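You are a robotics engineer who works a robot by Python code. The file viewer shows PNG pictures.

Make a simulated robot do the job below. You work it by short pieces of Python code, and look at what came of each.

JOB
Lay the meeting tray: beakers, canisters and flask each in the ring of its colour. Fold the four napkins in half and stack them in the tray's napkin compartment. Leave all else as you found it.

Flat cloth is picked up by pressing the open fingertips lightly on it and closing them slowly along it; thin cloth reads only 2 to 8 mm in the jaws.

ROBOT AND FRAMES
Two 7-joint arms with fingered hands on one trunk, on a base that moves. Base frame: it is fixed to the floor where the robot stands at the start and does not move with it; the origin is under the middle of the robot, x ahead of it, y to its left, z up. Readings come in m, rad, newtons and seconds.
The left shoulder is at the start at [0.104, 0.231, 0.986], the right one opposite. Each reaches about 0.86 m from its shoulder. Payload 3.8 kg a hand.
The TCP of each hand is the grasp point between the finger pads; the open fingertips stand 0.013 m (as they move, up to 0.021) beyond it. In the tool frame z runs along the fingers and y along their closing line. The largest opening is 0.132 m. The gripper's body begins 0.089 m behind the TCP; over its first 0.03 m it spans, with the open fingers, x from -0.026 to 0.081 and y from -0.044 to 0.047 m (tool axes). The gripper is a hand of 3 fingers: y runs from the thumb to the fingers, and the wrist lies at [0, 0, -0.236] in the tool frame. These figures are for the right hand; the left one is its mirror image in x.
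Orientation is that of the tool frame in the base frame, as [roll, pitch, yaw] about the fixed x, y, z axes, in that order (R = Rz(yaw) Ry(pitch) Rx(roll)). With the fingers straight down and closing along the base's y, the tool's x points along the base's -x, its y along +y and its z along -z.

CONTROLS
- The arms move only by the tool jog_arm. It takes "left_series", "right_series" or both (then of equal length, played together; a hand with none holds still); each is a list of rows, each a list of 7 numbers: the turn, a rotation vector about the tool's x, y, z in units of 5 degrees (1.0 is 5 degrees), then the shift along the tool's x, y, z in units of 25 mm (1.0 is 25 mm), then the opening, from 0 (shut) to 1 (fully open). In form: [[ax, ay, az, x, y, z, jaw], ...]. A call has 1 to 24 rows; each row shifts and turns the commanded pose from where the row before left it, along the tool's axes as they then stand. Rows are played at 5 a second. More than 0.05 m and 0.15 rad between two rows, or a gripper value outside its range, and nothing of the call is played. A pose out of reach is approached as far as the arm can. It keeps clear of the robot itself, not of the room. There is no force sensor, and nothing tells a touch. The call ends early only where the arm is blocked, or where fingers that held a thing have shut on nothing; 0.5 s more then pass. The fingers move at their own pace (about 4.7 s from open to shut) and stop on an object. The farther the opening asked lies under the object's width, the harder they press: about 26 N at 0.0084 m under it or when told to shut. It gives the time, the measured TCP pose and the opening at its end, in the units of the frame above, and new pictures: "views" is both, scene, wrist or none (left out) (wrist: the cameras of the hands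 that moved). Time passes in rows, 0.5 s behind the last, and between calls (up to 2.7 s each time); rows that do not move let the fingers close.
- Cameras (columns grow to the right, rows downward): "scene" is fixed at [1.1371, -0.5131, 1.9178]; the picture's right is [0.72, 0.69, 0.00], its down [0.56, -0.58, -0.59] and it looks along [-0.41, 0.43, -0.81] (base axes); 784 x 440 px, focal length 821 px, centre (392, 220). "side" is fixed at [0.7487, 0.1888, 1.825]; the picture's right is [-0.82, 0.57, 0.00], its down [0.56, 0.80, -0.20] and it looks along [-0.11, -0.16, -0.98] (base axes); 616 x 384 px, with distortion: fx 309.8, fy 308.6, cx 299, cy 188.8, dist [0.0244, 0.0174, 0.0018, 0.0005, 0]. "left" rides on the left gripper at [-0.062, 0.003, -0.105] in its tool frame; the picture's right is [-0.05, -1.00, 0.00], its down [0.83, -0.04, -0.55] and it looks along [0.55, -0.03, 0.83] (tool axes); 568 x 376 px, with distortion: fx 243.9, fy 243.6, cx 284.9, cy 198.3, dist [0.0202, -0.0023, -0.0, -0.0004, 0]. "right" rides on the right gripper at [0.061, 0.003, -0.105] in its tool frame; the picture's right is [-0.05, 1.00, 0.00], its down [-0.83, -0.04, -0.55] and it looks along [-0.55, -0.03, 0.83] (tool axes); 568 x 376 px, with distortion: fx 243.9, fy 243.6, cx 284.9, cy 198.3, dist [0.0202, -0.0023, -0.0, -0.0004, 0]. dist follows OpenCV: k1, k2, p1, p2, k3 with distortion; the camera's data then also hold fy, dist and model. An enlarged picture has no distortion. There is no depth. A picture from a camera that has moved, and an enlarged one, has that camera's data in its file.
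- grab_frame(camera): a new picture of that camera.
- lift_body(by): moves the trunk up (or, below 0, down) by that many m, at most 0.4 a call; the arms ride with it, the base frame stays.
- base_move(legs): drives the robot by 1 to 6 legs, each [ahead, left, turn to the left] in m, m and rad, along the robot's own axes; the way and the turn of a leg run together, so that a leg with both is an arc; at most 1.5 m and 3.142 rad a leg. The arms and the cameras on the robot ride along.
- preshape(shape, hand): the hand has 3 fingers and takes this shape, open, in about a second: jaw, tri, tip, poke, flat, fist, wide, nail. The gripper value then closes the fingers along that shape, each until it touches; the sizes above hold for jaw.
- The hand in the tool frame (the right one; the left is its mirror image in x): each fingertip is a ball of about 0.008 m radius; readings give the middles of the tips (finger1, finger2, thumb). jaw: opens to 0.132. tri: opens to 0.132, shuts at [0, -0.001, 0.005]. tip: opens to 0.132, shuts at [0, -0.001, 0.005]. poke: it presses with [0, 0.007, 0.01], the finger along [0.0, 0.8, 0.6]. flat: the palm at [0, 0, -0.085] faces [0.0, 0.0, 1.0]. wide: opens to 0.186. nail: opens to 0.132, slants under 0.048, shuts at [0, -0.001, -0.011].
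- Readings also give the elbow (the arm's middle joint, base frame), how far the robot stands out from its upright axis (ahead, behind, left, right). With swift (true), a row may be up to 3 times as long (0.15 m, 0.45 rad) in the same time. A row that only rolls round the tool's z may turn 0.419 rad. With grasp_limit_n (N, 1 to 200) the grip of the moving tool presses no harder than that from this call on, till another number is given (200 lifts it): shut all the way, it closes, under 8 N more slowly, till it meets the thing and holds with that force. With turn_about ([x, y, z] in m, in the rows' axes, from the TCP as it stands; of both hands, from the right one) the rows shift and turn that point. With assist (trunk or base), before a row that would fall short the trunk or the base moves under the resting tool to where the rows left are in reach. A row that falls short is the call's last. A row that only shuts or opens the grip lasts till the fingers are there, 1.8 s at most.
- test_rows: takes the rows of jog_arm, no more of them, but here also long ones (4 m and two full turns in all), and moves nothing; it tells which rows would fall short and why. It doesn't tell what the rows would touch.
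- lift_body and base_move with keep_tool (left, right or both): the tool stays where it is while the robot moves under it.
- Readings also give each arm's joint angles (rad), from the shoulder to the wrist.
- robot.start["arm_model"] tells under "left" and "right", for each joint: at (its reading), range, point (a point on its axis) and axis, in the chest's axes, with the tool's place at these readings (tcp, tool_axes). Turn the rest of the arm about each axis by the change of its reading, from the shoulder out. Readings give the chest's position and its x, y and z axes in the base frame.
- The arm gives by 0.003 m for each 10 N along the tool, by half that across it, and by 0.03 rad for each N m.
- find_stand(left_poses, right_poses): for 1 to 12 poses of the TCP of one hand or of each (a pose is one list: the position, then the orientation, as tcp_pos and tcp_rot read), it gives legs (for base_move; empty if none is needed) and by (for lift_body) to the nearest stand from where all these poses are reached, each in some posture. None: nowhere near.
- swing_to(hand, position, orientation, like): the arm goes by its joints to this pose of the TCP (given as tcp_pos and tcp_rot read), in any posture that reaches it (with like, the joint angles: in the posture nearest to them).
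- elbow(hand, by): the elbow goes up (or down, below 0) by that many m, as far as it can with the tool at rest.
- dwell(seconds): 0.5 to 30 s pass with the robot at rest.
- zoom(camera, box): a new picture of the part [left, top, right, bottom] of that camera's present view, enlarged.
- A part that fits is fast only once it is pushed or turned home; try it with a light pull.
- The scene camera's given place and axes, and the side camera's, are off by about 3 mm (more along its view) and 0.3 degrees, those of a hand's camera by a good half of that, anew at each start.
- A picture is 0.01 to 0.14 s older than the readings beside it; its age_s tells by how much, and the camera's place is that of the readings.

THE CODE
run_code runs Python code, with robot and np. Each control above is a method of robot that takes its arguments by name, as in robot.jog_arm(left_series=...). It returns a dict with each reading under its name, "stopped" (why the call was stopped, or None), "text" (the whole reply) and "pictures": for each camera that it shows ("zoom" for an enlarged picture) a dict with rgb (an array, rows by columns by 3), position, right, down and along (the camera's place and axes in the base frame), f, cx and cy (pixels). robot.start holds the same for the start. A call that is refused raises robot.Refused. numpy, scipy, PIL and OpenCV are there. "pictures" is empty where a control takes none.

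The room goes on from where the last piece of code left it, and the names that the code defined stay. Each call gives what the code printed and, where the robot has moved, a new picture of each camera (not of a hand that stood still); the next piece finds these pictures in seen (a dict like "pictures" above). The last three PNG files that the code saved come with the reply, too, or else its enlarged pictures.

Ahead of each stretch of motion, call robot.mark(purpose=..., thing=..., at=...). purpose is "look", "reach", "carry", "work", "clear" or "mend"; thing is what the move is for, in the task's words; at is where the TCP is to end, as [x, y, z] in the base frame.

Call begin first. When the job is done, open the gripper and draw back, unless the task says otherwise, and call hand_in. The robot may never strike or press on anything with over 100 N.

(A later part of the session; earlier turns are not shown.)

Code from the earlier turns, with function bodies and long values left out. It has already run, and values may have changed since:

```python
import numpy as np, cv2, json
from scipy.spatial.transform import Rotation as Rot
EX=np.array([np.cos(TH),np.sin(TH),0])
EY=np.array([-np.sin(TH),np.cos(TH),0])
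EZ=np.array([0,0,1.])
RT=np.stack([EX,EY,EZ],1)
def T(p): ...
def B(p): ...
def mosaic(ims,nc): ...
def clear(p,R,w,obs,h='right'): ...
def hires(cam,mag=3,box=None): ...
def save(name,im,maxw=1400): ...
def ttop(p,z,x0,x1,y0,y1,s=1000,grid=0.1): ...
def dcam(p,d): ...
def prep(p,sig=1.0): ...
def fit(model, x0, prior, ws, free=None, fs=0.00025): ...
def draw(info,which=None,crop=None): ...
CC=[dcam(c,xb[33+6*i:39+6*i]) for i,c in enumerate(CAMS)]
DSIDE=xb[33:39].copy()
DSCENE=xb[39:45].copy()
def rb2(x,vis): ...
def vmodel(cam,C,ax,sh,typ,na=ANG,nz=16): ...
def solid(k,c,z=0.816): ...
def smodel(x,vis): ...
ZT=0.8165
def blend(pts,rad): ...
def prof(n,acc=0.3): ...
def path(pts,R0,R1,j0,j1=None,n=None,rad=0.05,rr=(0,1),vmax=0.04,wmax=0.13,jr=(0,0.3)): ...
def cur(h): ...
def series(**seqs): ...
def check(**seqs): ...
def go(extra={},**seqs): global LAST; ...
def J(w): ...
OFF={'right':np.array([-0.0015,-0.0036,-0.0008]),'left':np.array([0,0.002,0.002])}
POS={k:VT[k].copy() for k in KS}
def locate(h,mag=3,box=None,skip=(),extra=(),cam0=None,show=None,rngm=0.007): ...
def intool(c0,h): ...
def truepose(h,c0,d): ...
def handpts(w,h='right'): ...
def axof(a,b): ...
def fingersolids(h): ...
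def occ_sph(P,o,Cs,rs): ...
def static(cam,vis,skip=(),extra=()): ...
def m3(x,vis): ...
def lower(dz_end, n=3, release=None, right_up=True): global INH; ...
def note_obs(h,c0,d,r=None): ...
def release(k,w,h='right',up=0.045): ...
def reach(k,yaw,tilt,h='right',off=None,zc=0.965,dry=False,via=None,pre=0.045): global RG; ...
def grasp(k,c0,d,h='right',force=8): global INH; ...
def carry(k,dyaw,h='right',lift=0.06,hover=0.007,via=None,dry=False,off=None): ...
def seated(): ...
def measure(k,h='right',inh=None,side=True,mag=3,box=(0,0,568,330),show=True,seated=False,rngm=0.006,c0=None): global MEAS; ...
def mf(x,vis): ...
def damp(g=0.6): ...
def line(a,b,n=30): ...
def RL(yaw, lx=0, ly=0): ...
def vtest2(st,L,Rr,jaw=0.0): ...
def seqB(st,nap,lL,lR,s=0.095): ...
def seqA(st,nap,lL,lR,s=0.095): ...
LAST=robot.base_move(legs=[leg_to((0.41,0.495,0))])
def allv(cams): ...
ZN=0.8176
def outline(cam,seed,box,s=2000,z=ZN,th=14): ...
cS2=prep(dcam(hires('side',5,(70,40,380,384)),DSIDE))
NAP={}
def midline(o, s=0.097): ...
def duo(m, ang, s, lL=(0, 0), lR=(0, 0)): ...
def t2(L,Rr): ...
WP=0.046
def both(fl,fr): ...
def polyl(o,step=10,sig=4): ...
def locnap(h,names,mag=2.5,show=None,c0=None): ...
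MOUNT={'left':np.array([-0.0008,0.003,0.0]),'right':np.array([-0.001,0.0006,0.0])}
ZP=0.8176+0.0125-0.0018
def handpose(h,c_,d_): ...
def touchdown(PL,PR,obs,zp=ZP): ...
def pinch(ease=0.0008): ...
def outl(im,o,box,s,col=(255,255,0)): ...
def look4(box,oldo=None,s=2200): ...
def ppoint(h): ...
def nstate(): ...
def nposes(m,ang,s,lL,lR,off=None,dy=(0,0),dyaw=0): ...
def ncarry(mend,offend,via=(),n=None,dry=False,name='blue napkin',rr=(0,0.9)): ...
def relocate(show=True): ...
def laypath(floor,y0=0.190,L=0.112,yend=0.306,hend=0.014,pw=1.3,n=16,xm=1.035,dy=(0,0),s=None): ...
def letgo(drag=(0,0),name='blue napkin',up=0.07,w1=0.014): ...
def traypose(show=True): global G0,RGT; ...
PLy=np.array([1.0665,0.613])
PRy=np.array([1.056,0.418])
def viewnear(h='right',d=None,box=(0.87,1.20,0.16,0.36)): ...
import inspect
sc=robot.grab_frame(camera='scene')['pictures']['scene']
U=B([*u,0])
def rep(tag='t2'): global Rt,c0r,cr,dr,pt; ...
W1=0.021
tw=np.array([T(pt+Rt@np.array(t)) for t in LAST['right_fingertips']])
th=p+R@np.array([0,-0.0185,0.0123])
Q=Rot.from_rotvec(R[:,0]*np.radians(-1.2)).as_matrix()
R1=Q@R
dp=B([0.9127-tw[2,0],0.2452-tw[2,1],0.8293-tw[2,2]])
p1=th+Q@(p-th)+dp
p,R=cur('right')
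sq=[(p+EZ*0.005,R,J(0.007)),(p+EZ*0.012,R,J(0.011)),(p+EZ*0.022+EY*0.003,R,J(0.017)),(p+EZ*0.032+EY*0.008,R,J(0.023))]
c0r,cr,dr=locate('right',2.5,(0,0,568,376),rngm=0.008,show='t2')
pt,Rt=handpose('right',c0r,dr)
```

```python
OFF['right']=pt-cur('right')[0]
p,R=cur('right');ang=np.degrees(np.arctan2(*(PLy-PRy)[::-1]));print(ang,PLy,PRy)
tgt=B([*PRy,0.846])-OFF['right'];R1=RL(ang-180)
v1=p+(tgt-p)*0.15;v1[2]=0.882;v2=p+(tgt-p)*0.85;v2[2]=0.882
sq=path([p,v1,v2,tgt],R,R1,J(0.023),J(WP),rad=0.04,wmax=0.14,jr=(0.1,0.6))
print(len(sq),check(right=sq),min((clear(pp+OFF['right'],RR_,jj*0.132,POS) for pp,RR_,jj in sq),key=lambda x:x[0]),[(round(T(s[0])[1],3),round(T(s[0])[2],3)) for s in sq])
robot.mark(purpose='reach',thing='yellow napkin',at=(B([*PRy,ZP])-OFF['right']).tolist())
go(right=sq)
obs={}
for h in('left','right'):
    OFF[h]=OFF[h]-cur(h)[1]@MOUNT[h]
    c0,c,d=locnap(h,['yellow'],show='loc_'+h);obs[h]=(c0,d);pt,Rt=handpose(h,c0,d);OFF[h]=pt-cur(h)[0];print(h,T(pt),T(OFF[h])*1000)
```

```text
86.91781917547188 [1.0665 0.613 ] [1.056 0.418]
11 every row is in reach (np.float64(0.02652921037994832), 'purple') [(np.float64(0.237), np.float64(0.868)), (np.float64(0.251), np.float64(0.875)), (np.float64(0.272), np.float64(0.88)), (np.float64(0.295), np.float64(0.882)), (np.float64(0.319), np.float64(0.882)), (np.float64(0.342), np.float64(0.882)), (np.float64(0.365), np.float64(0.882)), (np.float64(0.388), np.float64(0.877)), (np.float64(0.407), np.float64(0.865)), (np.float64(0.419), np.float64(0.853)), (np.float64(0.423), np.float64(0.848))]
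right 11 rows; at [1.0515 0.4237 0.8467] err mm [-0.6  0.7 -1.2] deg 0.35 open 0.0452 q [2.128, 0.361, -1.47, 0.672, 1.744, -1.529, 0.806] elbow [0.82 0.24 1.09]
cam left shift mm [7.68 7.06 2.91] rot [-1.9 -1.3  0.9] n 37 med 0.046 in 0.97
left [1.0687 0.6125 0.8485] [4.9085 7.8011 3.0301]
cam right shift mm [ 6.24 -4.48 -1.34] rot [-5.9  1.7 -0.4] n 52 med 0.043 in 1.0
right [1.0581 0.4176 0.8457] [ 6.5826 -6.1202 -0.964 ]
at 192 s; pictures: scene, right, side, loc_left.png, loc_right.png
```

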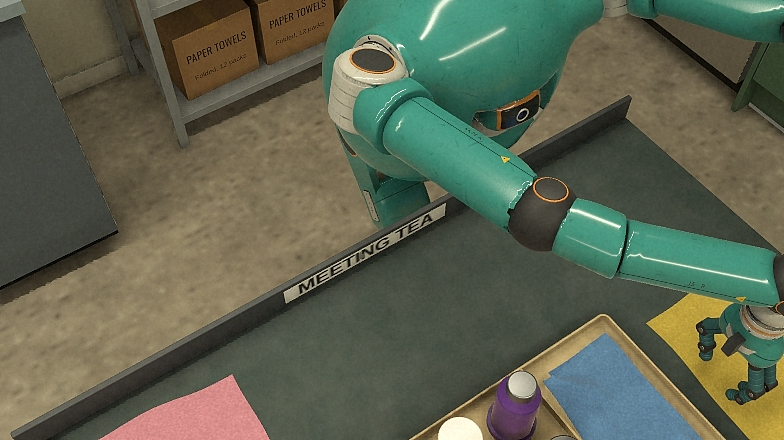

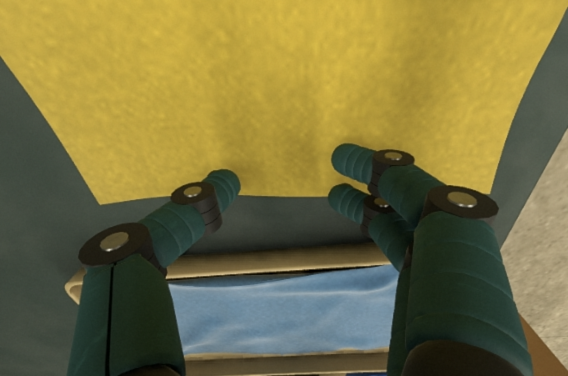

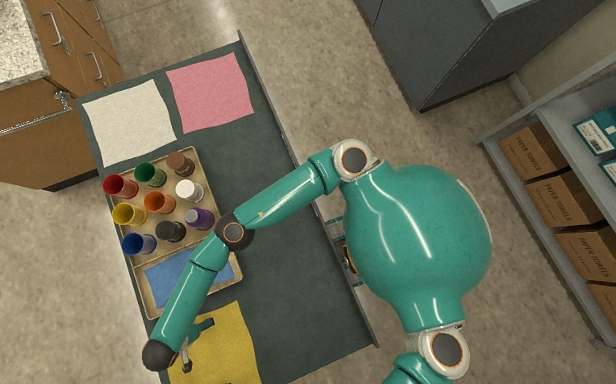

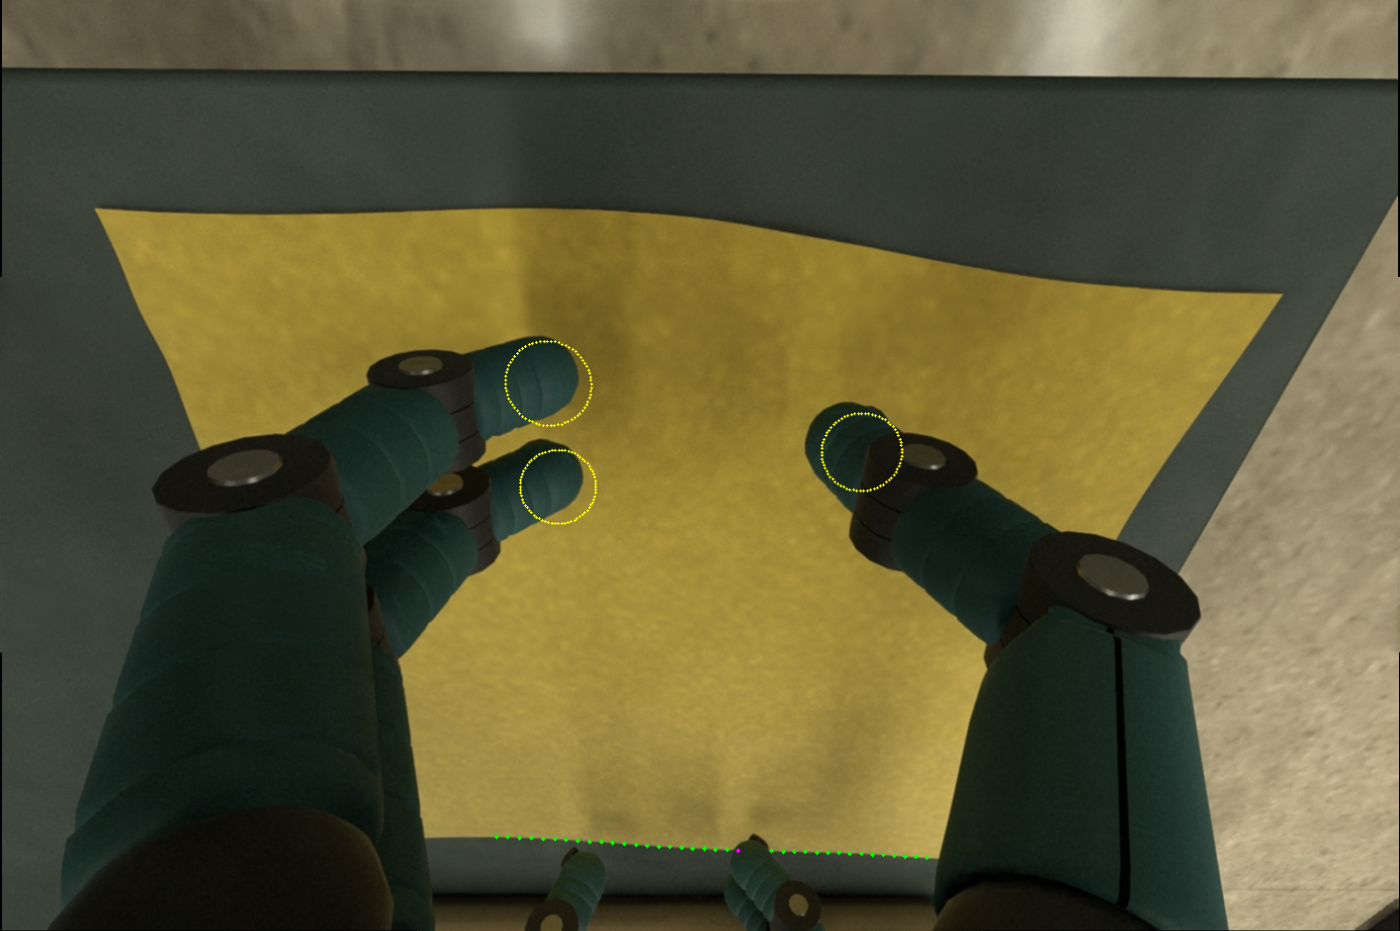

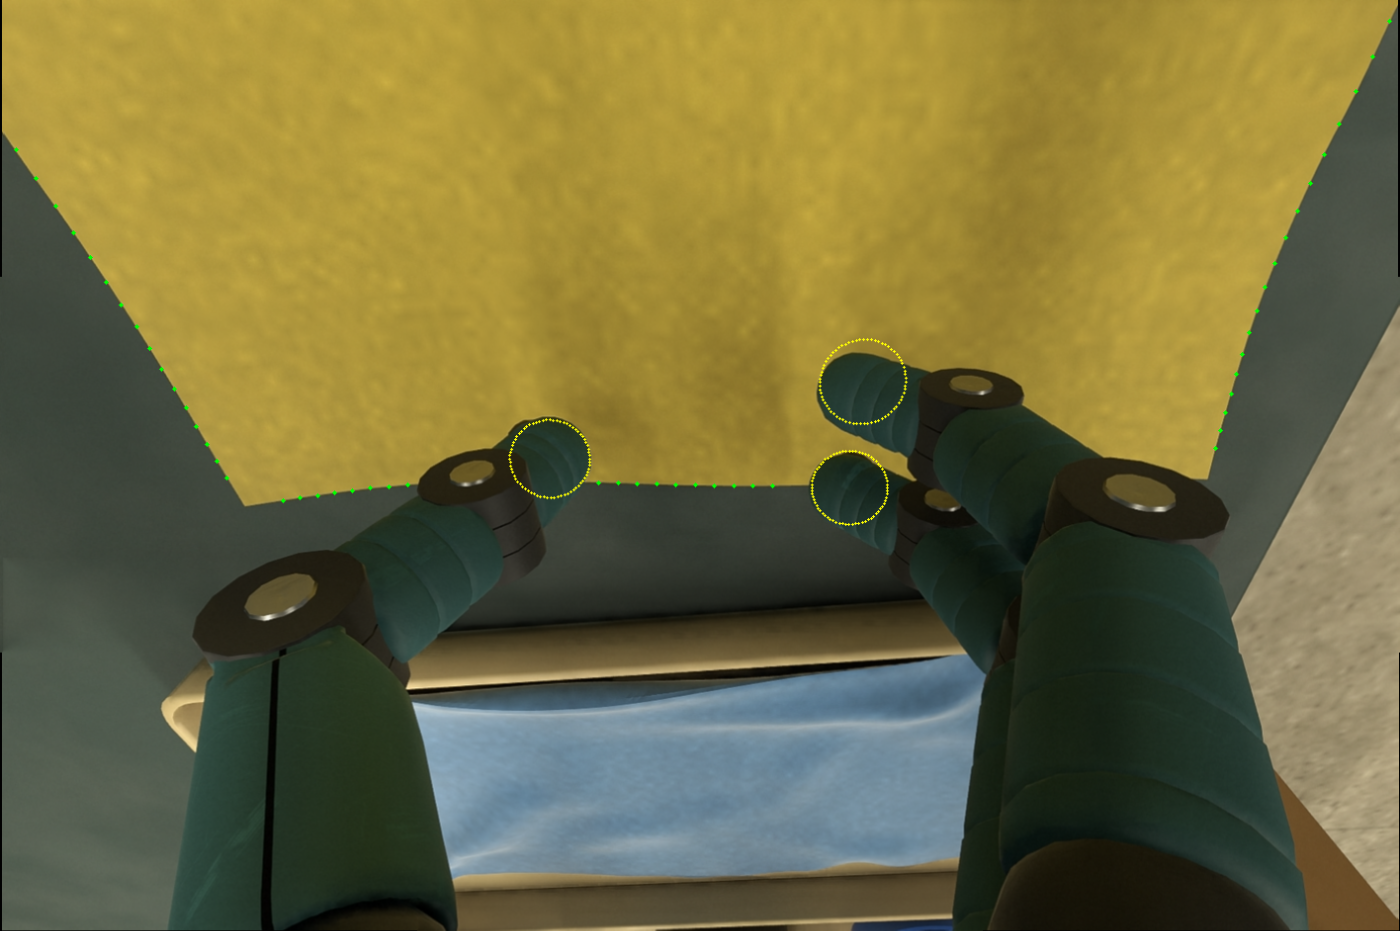

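```python
print(type(CC),[ (c['rgb'].shape,np.round(c['position'],2)) for c in (CC.values() if isinstance(CC,dict) else CC)],cS2['rgb'].shape,cS2['position'])
box=(0.88,1.26,0.34,0.74)
cams=list(CC.values() if isinstance(CC,dict) else CC)
cl=dcam(*obs['left']);crr=dcam(*obs['right'])
ims=[outl(ttop(c,ZN,*box,1150,0.05),NAP['yellow'],box,1150,(255,0,0)) for c in cams[:2]+[cS2,dcam(sc,DSCENE),cl,crr]]
save('t1',mosaic(ims,3))
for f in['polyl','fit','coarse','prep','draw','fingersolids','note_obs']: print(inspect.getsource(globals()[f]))
```

```text
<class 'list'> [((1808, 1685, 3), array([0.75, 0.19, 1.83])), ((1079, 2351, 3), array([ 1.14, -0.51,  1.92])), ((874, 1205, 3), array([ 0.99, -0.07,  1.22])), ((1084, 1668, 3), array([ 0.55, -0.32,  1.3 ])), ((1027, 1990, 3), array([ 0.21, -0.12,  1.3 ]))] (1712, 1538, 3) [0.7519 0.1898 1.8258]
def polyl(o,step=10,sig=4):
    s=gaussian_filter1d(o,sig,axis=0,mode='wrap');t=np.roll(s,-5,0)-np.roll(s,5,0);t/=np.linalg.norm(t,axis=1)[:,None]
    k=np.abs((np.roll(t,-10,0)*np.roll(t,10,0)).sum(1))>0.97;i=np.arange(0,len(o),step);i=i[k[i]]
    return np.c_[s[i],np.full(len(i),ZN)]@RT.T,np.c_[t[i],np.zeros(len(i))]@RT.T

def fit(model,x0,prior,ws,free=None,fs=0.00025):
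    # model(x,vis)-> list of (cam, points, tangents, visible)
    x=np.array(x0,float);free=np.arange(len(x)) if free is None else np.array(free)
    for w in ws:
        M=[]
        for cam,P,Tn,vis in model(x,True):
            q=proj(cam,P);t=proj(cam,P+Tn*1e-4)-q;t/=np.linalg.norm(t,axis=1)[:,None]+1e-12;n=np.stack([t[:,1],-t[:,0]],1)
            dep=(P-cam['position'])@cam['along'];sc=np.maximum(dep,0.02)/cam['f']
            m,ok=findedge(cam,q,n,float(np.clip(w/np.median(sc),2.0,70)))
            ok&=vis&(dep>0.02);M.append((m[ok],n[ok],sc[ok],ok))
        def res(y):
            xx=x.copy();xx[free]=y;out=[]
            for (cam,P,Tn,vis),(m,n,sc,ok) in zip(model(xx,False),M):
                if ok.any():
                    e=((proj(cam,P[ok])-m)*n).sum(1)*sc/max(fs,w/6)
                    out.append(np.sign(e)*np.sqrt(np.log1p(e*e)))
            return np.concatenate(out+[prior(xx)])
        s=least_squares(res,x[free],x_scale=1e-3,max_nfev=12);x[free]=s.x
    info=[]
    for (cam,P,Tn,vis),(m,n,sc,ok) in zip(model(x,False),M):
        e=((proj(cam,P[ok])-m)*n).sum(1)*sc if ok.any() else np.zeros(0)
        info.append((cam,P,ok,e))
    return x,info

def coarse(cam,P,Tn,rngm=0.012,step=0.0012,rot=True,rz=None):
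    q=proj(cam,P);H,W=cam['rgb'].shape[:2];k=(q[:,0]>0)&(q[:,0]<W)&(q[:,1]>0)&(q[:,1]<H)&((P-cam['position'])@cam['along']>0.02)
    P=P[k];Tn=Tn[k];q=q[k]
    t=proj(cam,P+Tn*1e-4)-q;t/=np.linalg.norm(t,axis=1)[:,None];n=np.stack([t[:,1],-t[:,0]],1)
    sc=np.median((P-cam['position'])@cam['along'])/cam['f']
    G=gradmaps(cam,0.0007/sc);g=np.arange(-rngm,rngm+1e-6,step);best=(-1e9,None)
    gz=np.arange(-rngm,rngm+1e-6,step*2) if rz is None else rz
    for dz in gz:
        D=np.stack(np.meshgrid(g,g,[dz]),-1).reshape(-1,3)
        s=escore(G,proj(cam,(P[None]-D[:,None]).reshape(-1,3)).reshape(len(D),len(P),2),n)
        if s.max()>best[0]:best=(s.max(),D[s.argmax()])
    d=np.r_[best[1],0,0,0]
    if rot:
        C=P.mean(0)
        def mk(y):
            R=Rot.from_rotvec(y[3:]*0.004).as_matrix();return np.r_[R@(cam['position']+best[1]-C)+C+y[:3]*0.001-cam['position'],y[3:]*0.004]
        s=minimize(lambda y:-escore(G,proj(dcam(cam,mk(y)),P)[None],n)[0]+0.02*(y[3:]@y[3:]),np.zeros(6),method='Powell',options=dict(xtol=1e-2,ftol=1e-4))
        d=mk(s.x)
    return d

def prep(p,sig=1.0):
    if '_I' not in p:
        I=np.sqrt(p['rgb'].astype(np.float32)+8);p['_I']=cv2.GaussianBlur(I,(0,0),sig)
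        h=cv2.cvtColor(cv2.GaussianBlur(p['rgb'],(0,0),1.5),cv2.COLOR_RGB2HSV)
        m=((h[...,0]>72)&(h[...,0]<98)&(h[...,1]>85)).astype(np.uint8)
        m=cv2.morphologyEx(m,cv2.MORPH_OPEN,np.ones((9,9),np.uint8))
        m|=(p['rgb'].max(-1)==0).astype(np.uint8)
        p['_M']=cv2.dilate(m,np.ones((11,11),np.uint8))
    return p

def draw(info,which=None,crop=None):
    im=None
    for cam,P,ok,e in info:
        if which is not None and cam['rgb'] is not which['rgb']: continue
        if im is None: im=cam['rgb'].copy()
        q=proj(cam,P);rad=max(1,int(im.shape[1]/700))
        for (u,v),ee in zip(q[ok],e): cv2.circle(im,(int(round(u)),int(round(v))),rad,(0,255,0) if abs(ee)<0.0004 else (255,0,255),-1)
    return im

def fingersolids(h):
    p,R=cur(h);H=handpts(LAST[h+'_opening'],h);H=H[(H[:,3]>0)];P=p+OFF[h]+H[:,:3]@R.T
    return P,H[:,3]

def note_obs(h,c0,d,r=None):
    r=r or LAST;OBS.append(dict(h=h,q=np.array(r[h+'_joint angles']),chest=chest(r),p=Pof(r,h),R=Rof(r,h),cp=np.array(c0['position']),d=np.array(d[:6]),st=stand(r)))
at 192 s; pictures: t1.png
```

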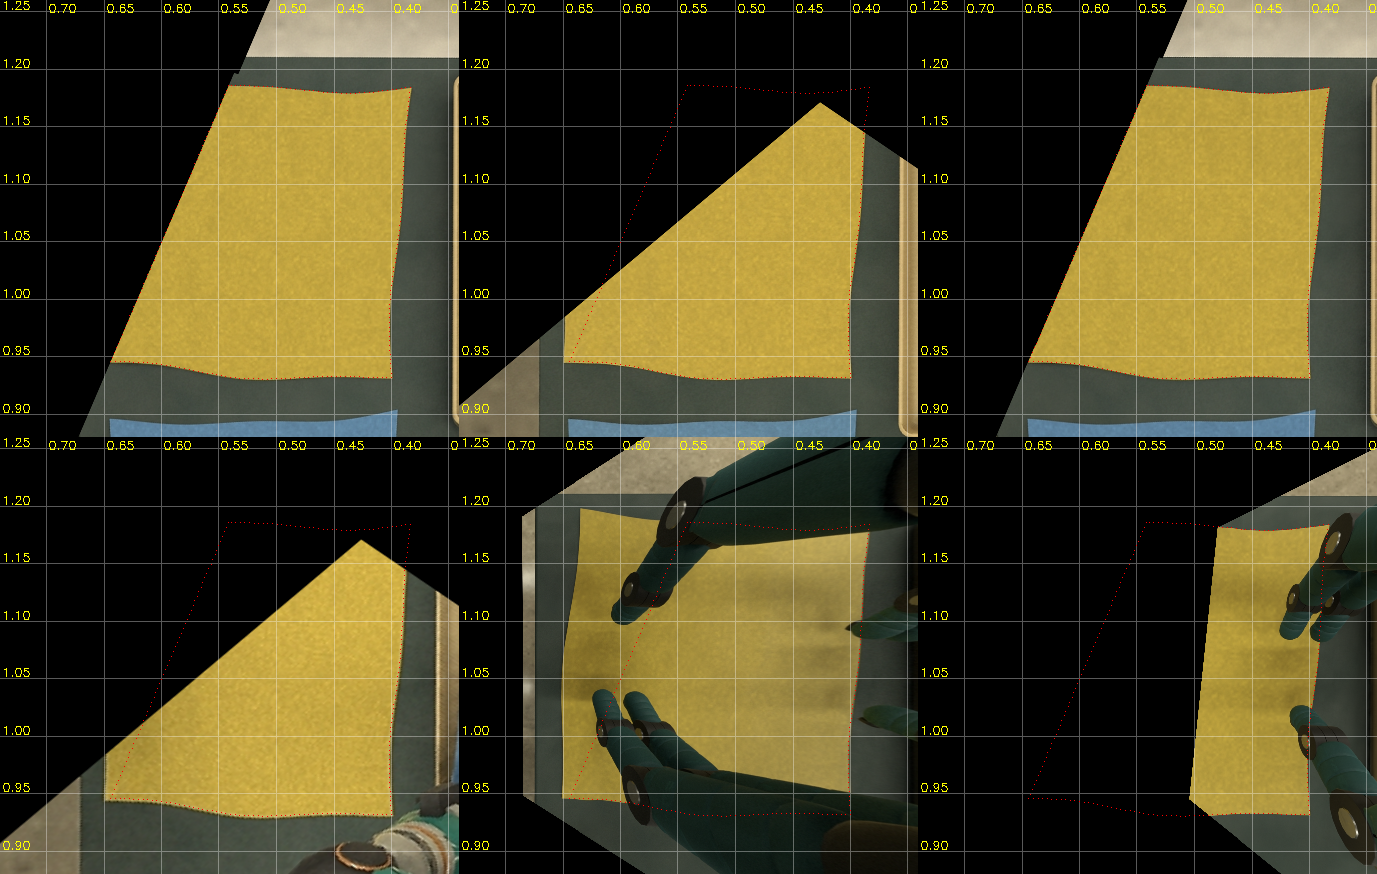

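```python
oS,_=outline(CC[1],(1.0,0.5),(0.9,1.2,0.37,0.68))
P1,T1=polyl(oS);Pt=P1@RT;k=(Pt[:,0]<0.975)&(Pt[:,1]>0.53);P1,T1=P1[k],T1[k]
P2,T2=polyl(NAP['yellow']);Pt=P2@RT;k=~((Pt[:,0]>0.94)&(Pt[:,1]>0.535));P2,T2=P2[k],T2[k]
def edgeline(cam,a,b,n,axis):
    P=B(np.linspace(a,b,n).T).T if False else np.linspace(a,b,n)@RT.T;Tn=np.tile((P[-1]-P[0])/np.linalg.norm(P[-1]-P[0]),(n,1));cam=prep(cam);e=RT[:,axis]
    def m(x,vis): return [(cam,P+np.outer(x[0]+x[1]*np.linspace(0,1,n),e),Tn,np.ones(n,bool))]
    x,info=fit(m,[0,0],lambda x:x/0.02,[0.003,0.002,0.001]);print(np.array(a)[axis]+x[0],np.array(b)[axis]+x.sum(),info[0][2].sum(),np.median(abs(info[0][3]))*1000);return x
xl=edgeline(CC[1],[0.65,0.671,ZT],[0.95,0.671,ZT],60,1)
xf=edgeline(CC[0],[1.21,-0.1,ZT],[1.21,0.52,ZT],120,0)
```

```text
0.6730499537734712 0.6716622802934937 60 0.03842730408915636
1.2091203826659058 1.2114916305482921 120 0.023461359357261603
at 192 s; pictures: none, as the robot has not moved
```

```python
xs=np.linspace(0.9,1.2,50);P3=np.c_[xs,0.67166-0.0042*(xs-0.95),np.full(50,ZT)]@RT.T;T3=np.tile(EX,(50,1))
ys=np.linspace(0.40,0.66,50);P4=np.c_[1.2115+0.0038*(ys-0.52),ys,np.full(50,ZT)]@RT.T;T4=np.tile(EY,(50,1))
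def locpts(h,c0,P,Tn,d,show=None):
    d0=np.r_[OFF[h]-cur(h)[1]@MOUNT[h],0,0,0];FS,FR=fingersolids(h);v=~occ_sph(P,dcam(c0,d)['position'],FS,FR*1.15)
    x,info=fit(lambda x,vis:[(dcam(c0,x),P,Tn,v)],d,lambda x:(x-d0)/np.array([.004]*3+[.006]*3),[0.003,0.002,0.001,0.0007])
    c,P_,ok,e=info[0];print('cam',h,'shift mm',(T(x[:3])*1000).round(2),'rot',(T(x[3:])*1000).round(1),'n',ok.sum(),'med',round(np.median(abs(e))*1000,3),'in',round(np.mean(abs(e)<4e-4),2))
    if show: save(show,draw(info))
    return x
PY=np.vstack([P1,P2,P3,P4]);TY=np.vstack([T1,T2,T3,T4])
for h in('left','right'):
    d=locpts(h,obs[h][0],PY,TY,obs[h][1],'loc_'+h);obs[h]=(obs[h][0],d);pt,Rt=handpose(h,*obs[h]);OFF[h]=pt-cur(h)[0];print(h,T(pt),T(OFF[h])*1000,[T(pt+Rt@np.array(t)) for t in LAST[h+'_fingertips']])
cl=dcam(*obs['left'])
oL,im=outline(cl,(1.07,0.62),(0.9,1.22,0.37,0.665))
cs_=np.array([oL[np.argmax(oL@np.array(d))] for d in((1,1),(-1,1))]);print(cs_,np.linalg.norm(cs_[0]-cs_[1]))
for y in(0.63,0.62,0.61,0.60,0.59):
    k=abs(oL[:,1]-y)<0.001;print(y,oL[k,0].min(),oL[k,0].max(),(oL[k,0].min()+oL[k,0].max())/2)
o=NAP['yellow']
for y in(0.405,0.42,0.44,0.46,0.48,0.50,0.52,0.535):
    k=abs(o[:,1]-y)<0.001;print(y,o[k,0].min(),o[k,0].max(),(o[k,0].min()+o[k,0].max())/2)
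```

```text
cam left shift mm [7.18 5.15 3.05] rot [ 1.3 -1.8  1. ] n 108 med 0.065 in 0.95
left [1.0683 0.6109 0.8485] [4.4746 6.2272 2.9824] [array([1.0379, 0.624 , 0.8446]), array([1.0363, 0.5993, 0.843 ]), array([1.1001, 0.6091, 0.8445])]
cam right shift mm [ 4.91 -4.48 -1.23] rot [-5.5 -3.4  2.1] n 58 med 0.087 in 1.0
right [1.0574 0.4176 0.8458] [ 5.944  -6.1    -0.9078] [array([1.0891, 0.4287, 0.8413]), array([1.0878, 0.4034, 0.84  ]), array([1.0256, 0.4185, 0.8424])]
[[1.198  0.633 ]
 [0.946  0.6495]] 0.25253960085499466
0.63 0.9444999999999999 1.1975 1.071
0.62 0.9444999999999999 1.196 1.07025
0.61 0.944 1.194 1.069
0.6 0.9424999999999999 1.1925 1.0675
0.59 1.0115 1.1905 1.101
0.405 0.9315 1.1815 1.0565
0.42 0.9319999999999999 1.18 1.056
0.44 0.9324999999999999 1.179 1.05575
0.46 0.9324999999999999 1.18 1.05625
0.48 0.9315 1.182 1.05675
0.5 0.9304999999999999 1.184 1.0572499999999998
0.52 0.9304999999999999 1.185 1.05775
0.535 0.9315 1.1855 1.0585
at 192 s; pictures: loc_left.png, loc_right.png
```

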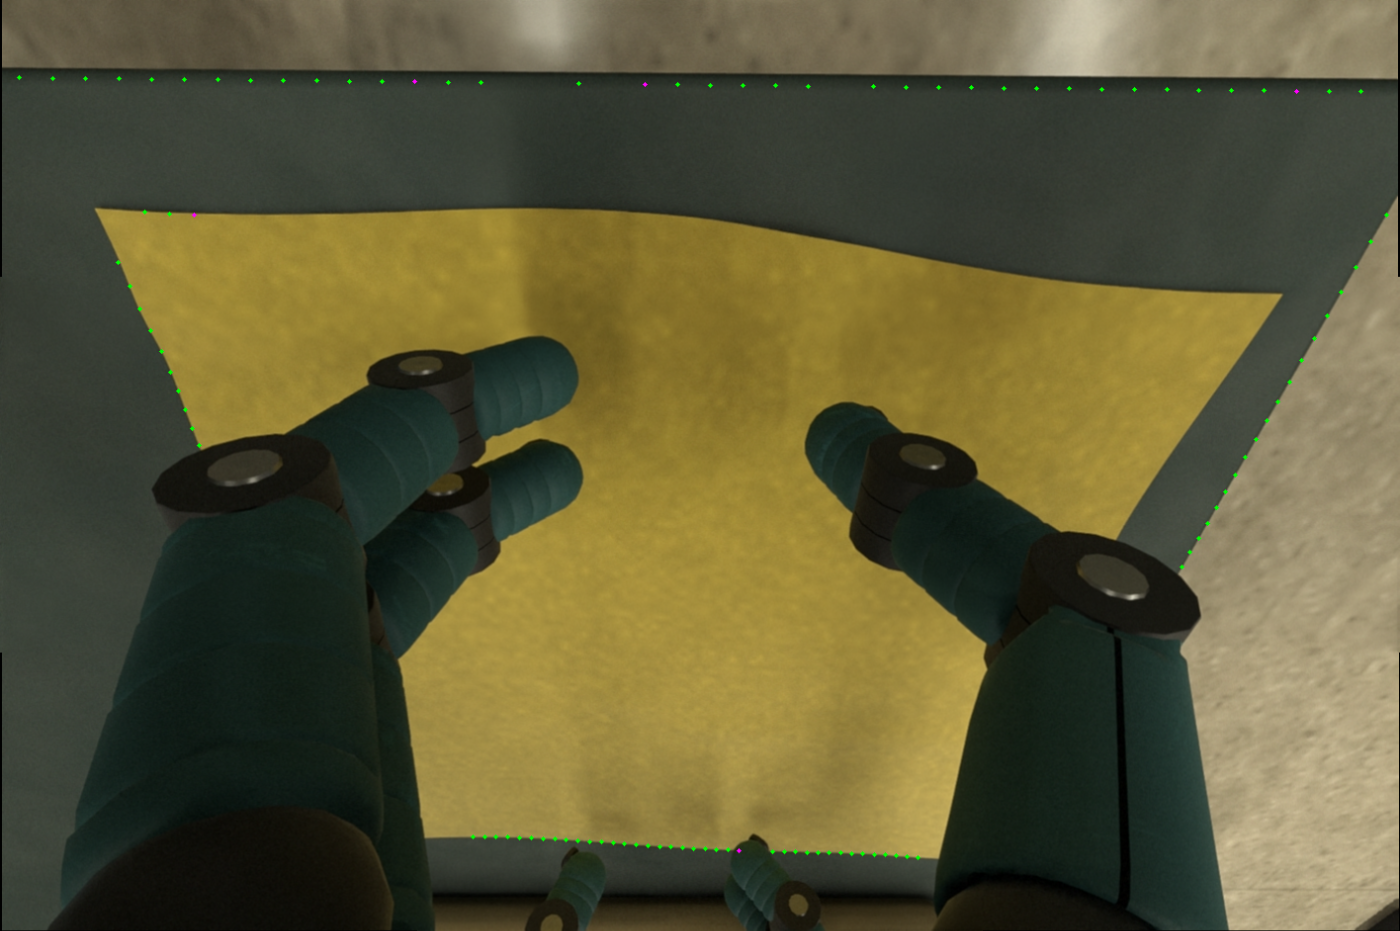

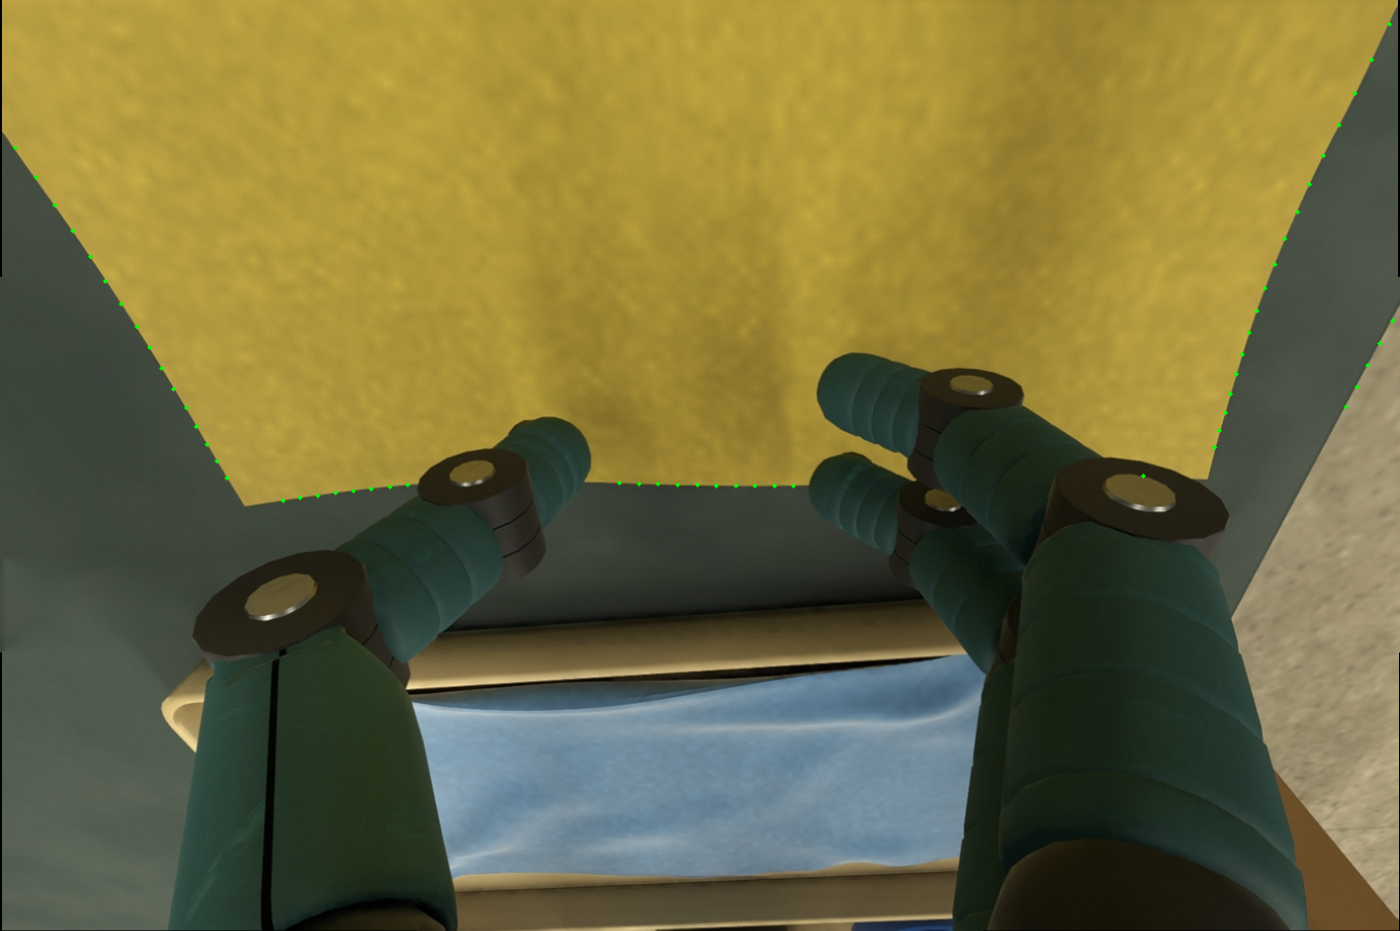

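```python
def tilted(R,deg): return R@Rot.from_rotvec([-np.radians(deg),0,0]).as_matrix()   # thumb lower
PIV=np.array([0,0,0.0125]);TGT={}
def tpose(h,deg,dz,dx=0):
    P,Rg,E=TGT[h];R=tilted(Rg,deg);return B([P[0]+dx,P[1],ZP-0.0125+dz])-R@PIV-OFF[h],E@R
def stage1(PL,PR,obs,name):
    ang=np.degrees(np.arctan2(*(PL-PR)[::-1]));sq={}
    for h,P,Rg in(('left',PL,RL(ang)),('right',PR,RL(ang-180))):
        pt,Rt=handpose(h,*obs[h]);p,R=cur(h);OFF[h]=pt-p;TGT[h]=(P,Rg,R@Rt.T);j=J(WP)
        p1,R1=tpose(h,1.0,0);dp=p1-p;print(h,'step',(T(dp)*1000).round(1))
        sq[h]=[(p+dp*[1,1,0.45],R1,j),(p1+EZ*0.004,R1,j),(p1+EZ*0.0015,R1,j),(p1,R1,j)]
        sq[h]+=[tpose(h,t,dz)+(J(w),) for t,dz,w in((2.0,-0.002,0.0415),(2.8,-0.0035,0.037),(3.2,-0.0037,0.0325),(3.6,-0.0037,0.028))]
    t=check(**sq);print(t)
    if 'every row' in t:
        robot.mark(purpose='reach',thing=name,at=sq['right'][3][0].tolist());go(dict(grasp_limit_n=12),**sq);print(LAST['left_fingertips'],LAST['right_fingertips'])
def edges(obs,out,box,PL,PR,s=2200):
    ims=[]
    for h,P in(('left',PL),('right',PR)):
        c=dcam(hires(h,2.5),obs[h][1]);b=(box[0],box[1],P[1]-0.075,P[1]+0.075);im=ttop(c,ZN,*b,s,0.01)
        for o in out: outl(im,o,b,s,(255,0,0))
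        ims.append(im);save('h_'+h,c)
    save('t1',np.hstack(ims))
PLy=np.array([1.0685,0.612]);PRy=np.array([1.056,0.418])
stage1(PLy,PRy,obs,'yellow napkin')
edges(obs,[NAP['yellow'],oL],(0.92,1.21),PLy,PRy,3200)
```

```text
left step [  0.4   1.1 -20.2]
right step [ -1.7   0.4 -17.5]
every row is in reach
left 8 rows; at [1.0667 0.6048 0.8284] err mm [ 1.9 -0.9  6.8] deg 1.5 open 0.0301 q [2.138, 0.812, -1.801, 0.949, -1.138, 1.374, 0.454] elbow [0.81 0.73 1.12]
right 8 rows; at [1.046  0.4246 0.8316] err mm [-3.3  0.5  6.1] deg 0.7 open 0.0306 q [2.119, 0.424, -1.522, 0.841, 1.731, -1.435, 0.918] elbow [0.82 0.22 1.09]
[[-0.0116, 0.0192, 0.0037], [0.012, 0.0191, 0.0042], [0.0003, -0.023, 0.003]] [[0.0119, 0.0168, 0.0034], [-0.012, 0.0156, 0.0027], [0.0003, -0.0226, 0.0021]]
at 194 s; pictures: scene, right, left, side, h_left.png, h_right.png, t1.png
```

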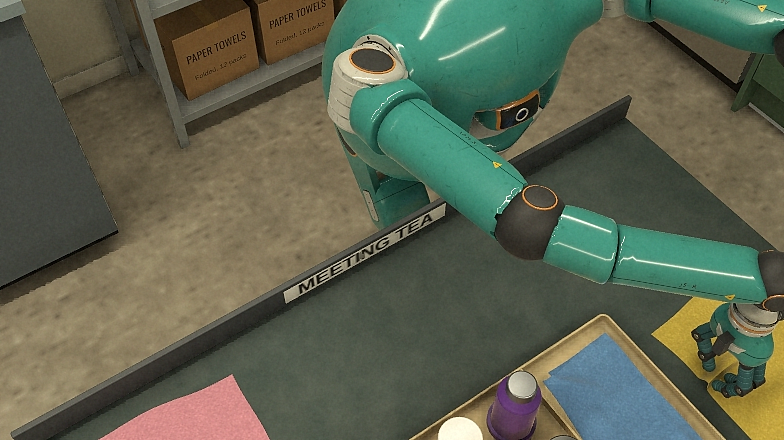

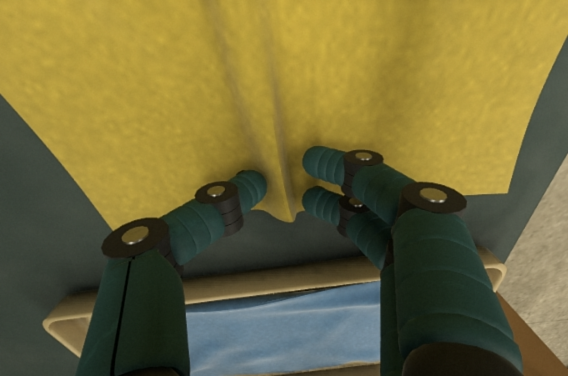

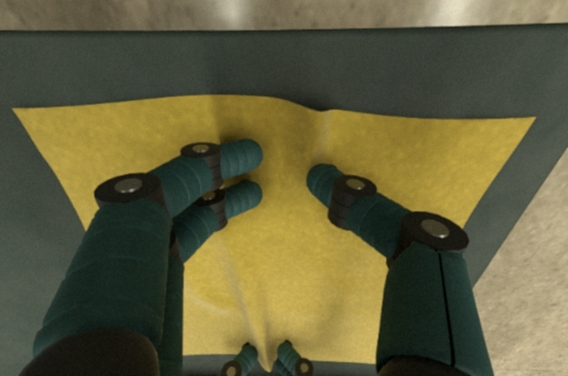

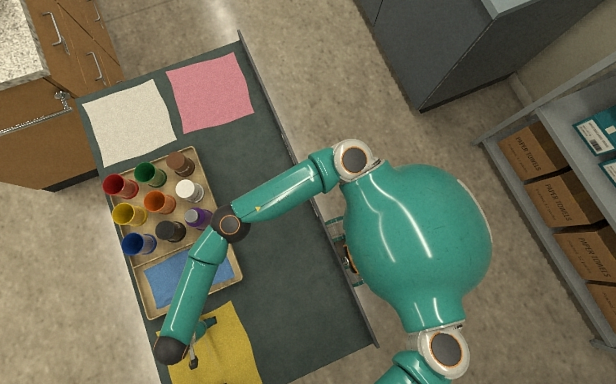

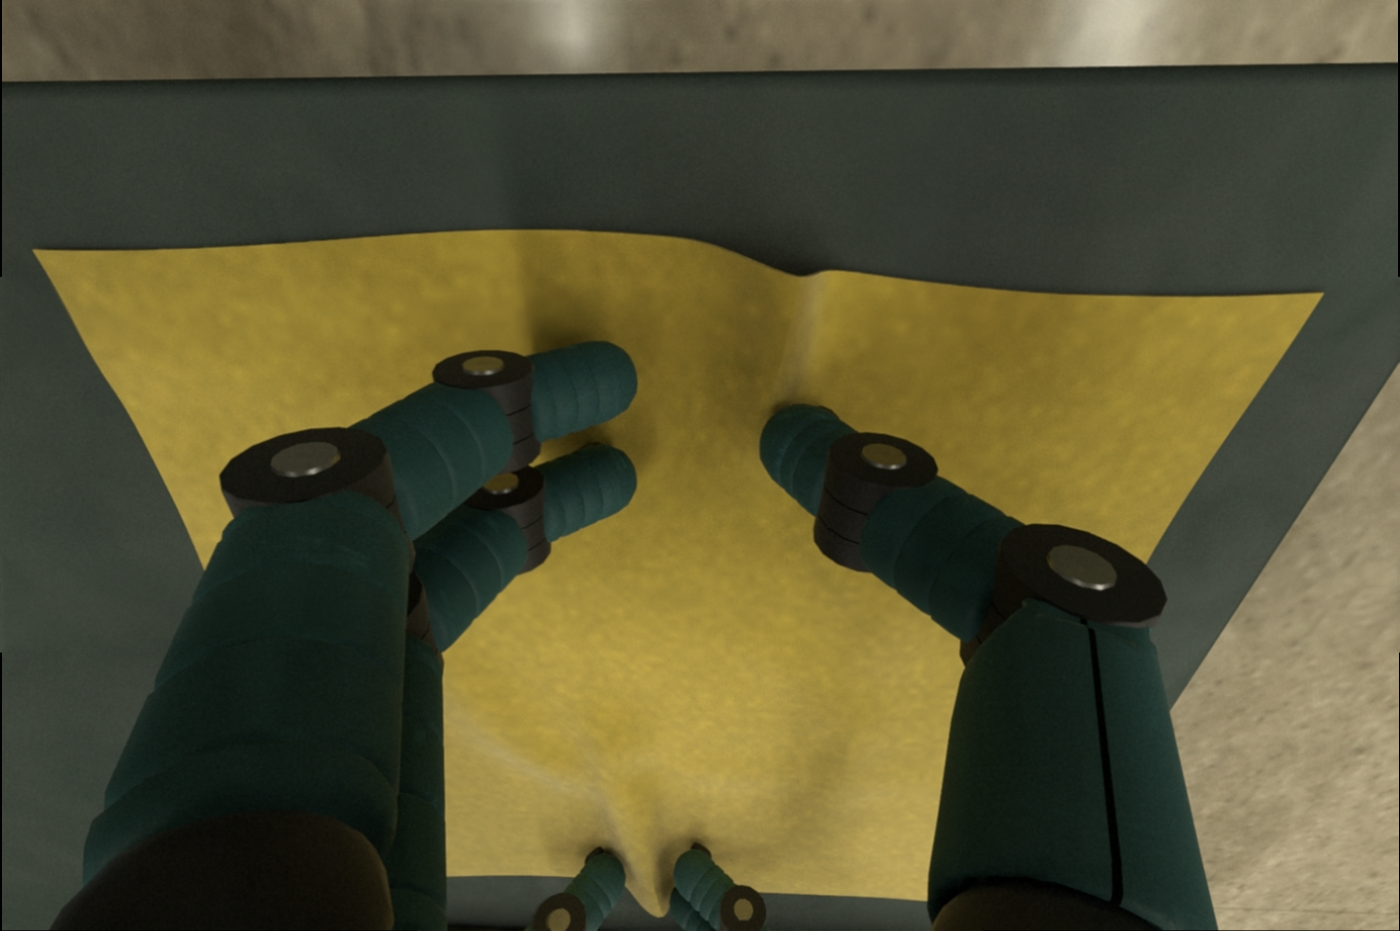

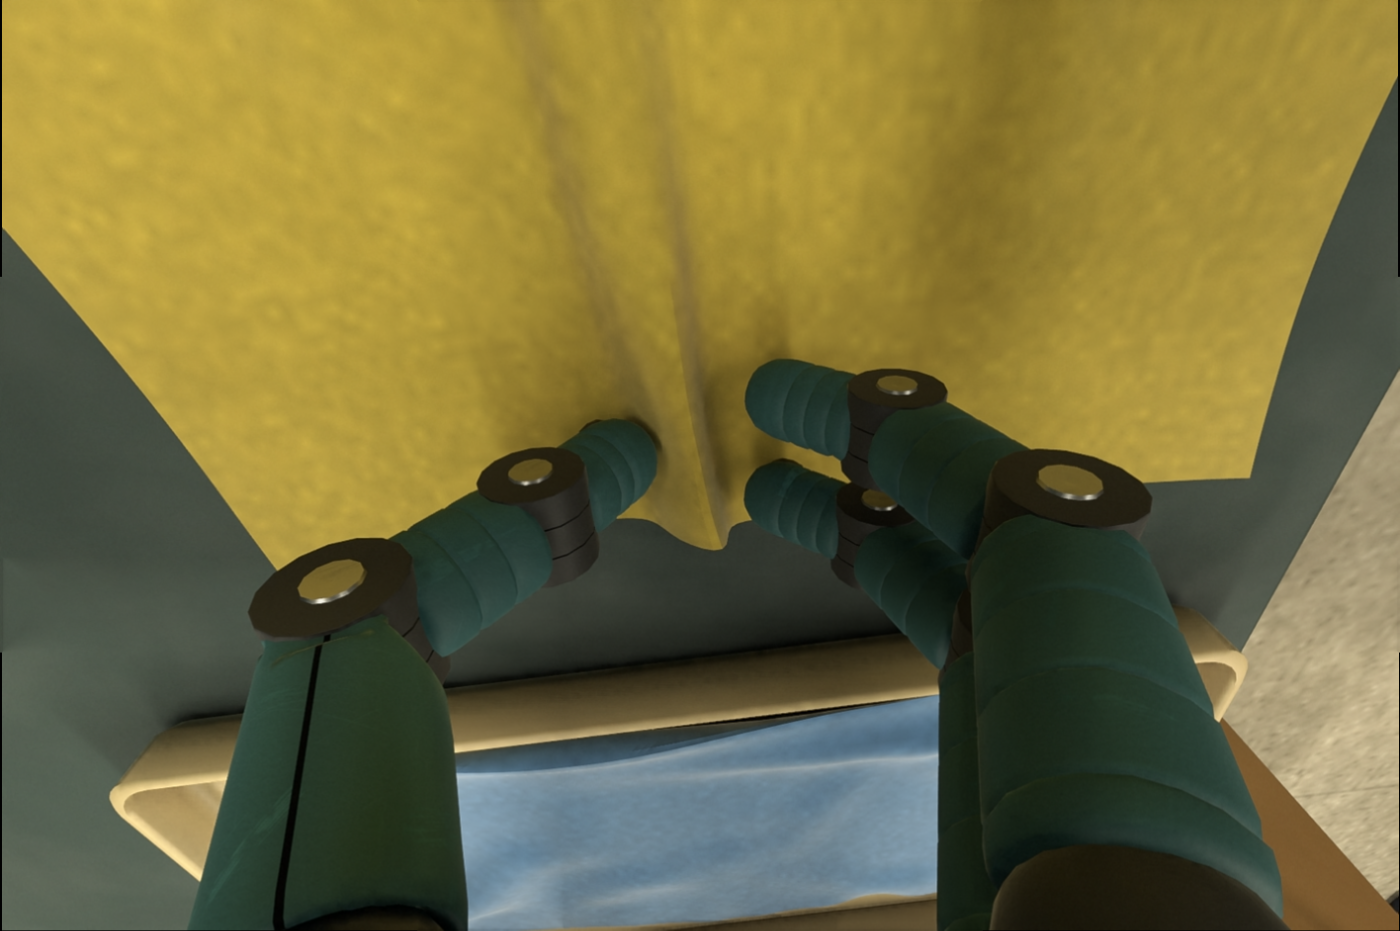

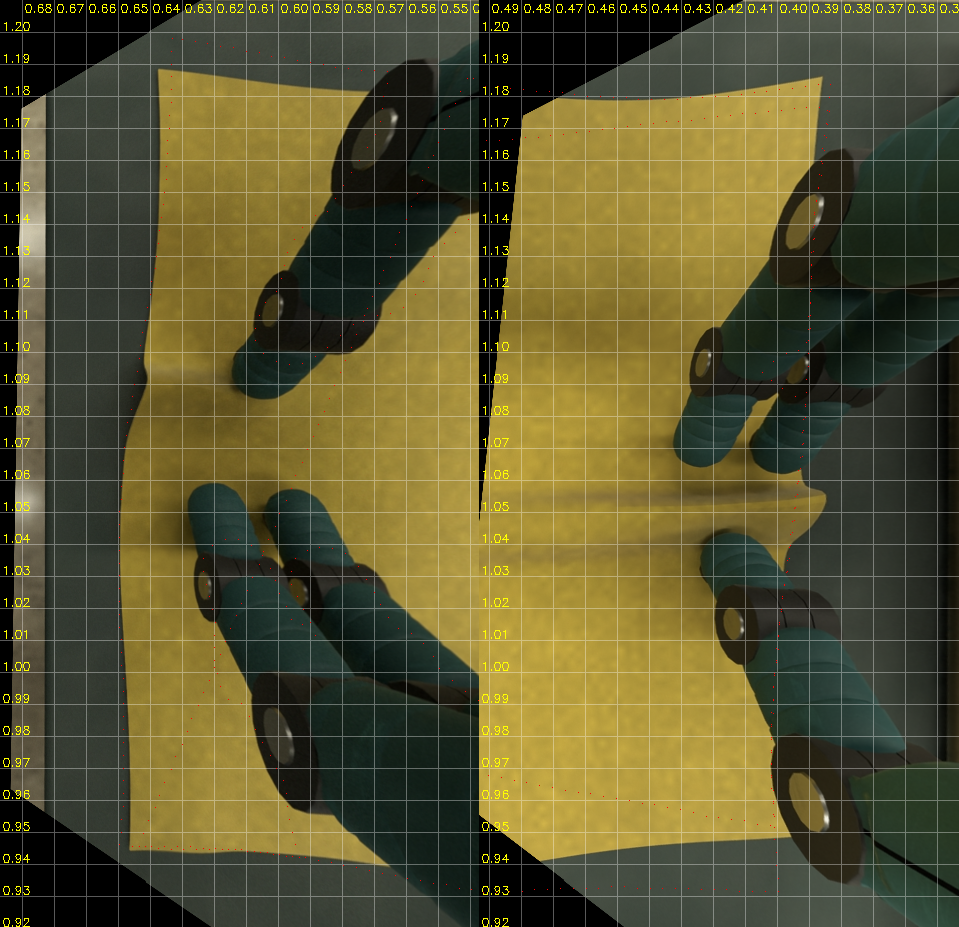

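```python
g=robot.grab_frame(camera='side');print(g['text'][:1800])
a=dcam(hires('side',6,(130,280,280,384)),DSIDE);b=dcam(hires('scene',5,(630,240,784,440)),DSCENE)
box=(0.90,1.22,0.36,0.68)
save('t1',np.hstack([outl(ttop(c,ZN,*box,2150,0.02),NAP['yellow'],box,2150,(255,0,0)) for c in(a,b)]))
```

```text
taken
at 194 s; pictures: t1.png
```

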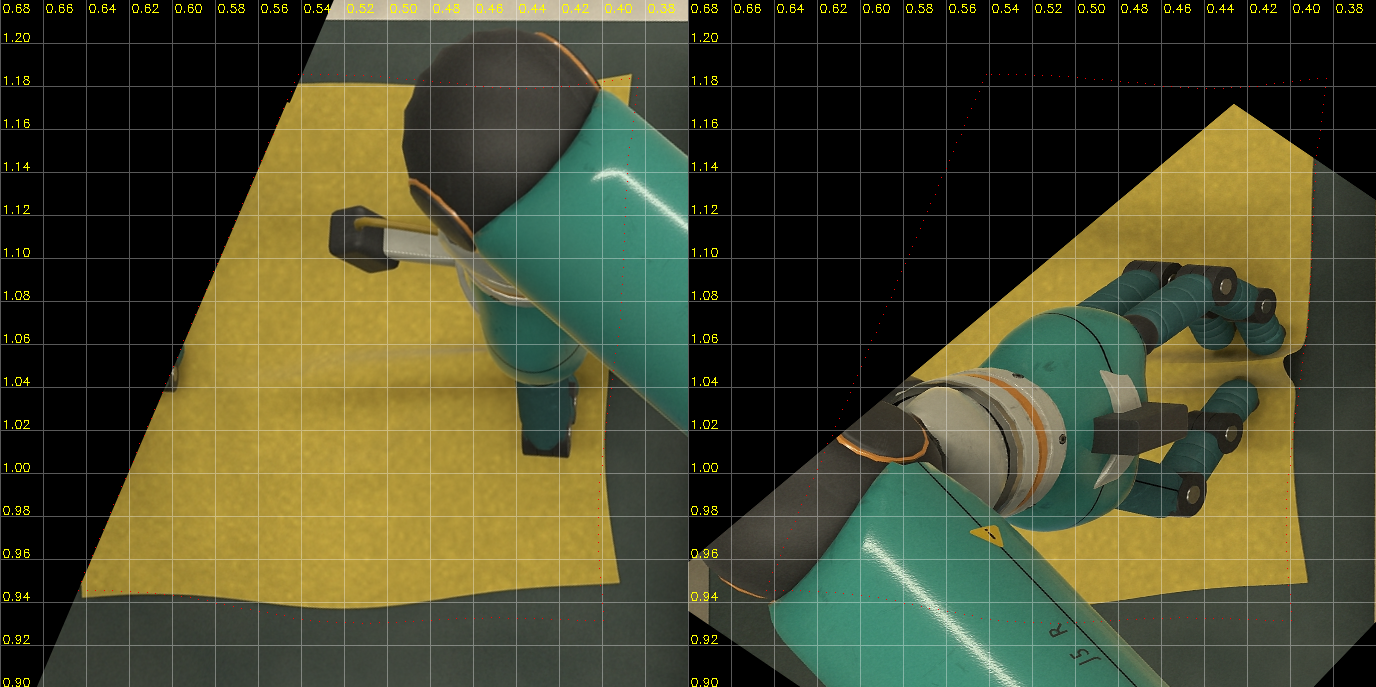

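```python
print({k:v for k,v in g.items() if k not in('text','pictures')})
for h in('left','right'):
    z=robot.grab_frame(camera=h)['pictures'][h];p,R=cur(h)
    print(h,T(np.array(z['position'])),T(p+R@np.array([0.061 if h=='right' else -0.062,0.003,-0.105])),T(np.array(z['along'])),T(R@np.array([-0.55 if h=='right' else .55,-0.03,0.83])))
    print(LAST[h+'_tcp_rot'],T(R[:,2]))
```

```text
{'stopped': None, 'taken': ''}
left [1.0709 0.6663 0.9335] [1.0719 0.667  0.9332] [-0.0389 -0.5559 -0.8303] [-0.039  -0.5519 -0.8283]
[3.103, -0.004, -1.847] [-0.0388 -0.0014 -0.9992]
right [1.0491 0.4855 0.9367] [1.0475 0.4851 0.9369] [-0.0142 -0.5482 -0.8362] [-0.0226 -0.5455 -0.8332]
[3.093, -0.005, 1.301] [ 0.0488  0.0021 -0.9988]
at 194 s; pictures: none, as the robot has not moved
```

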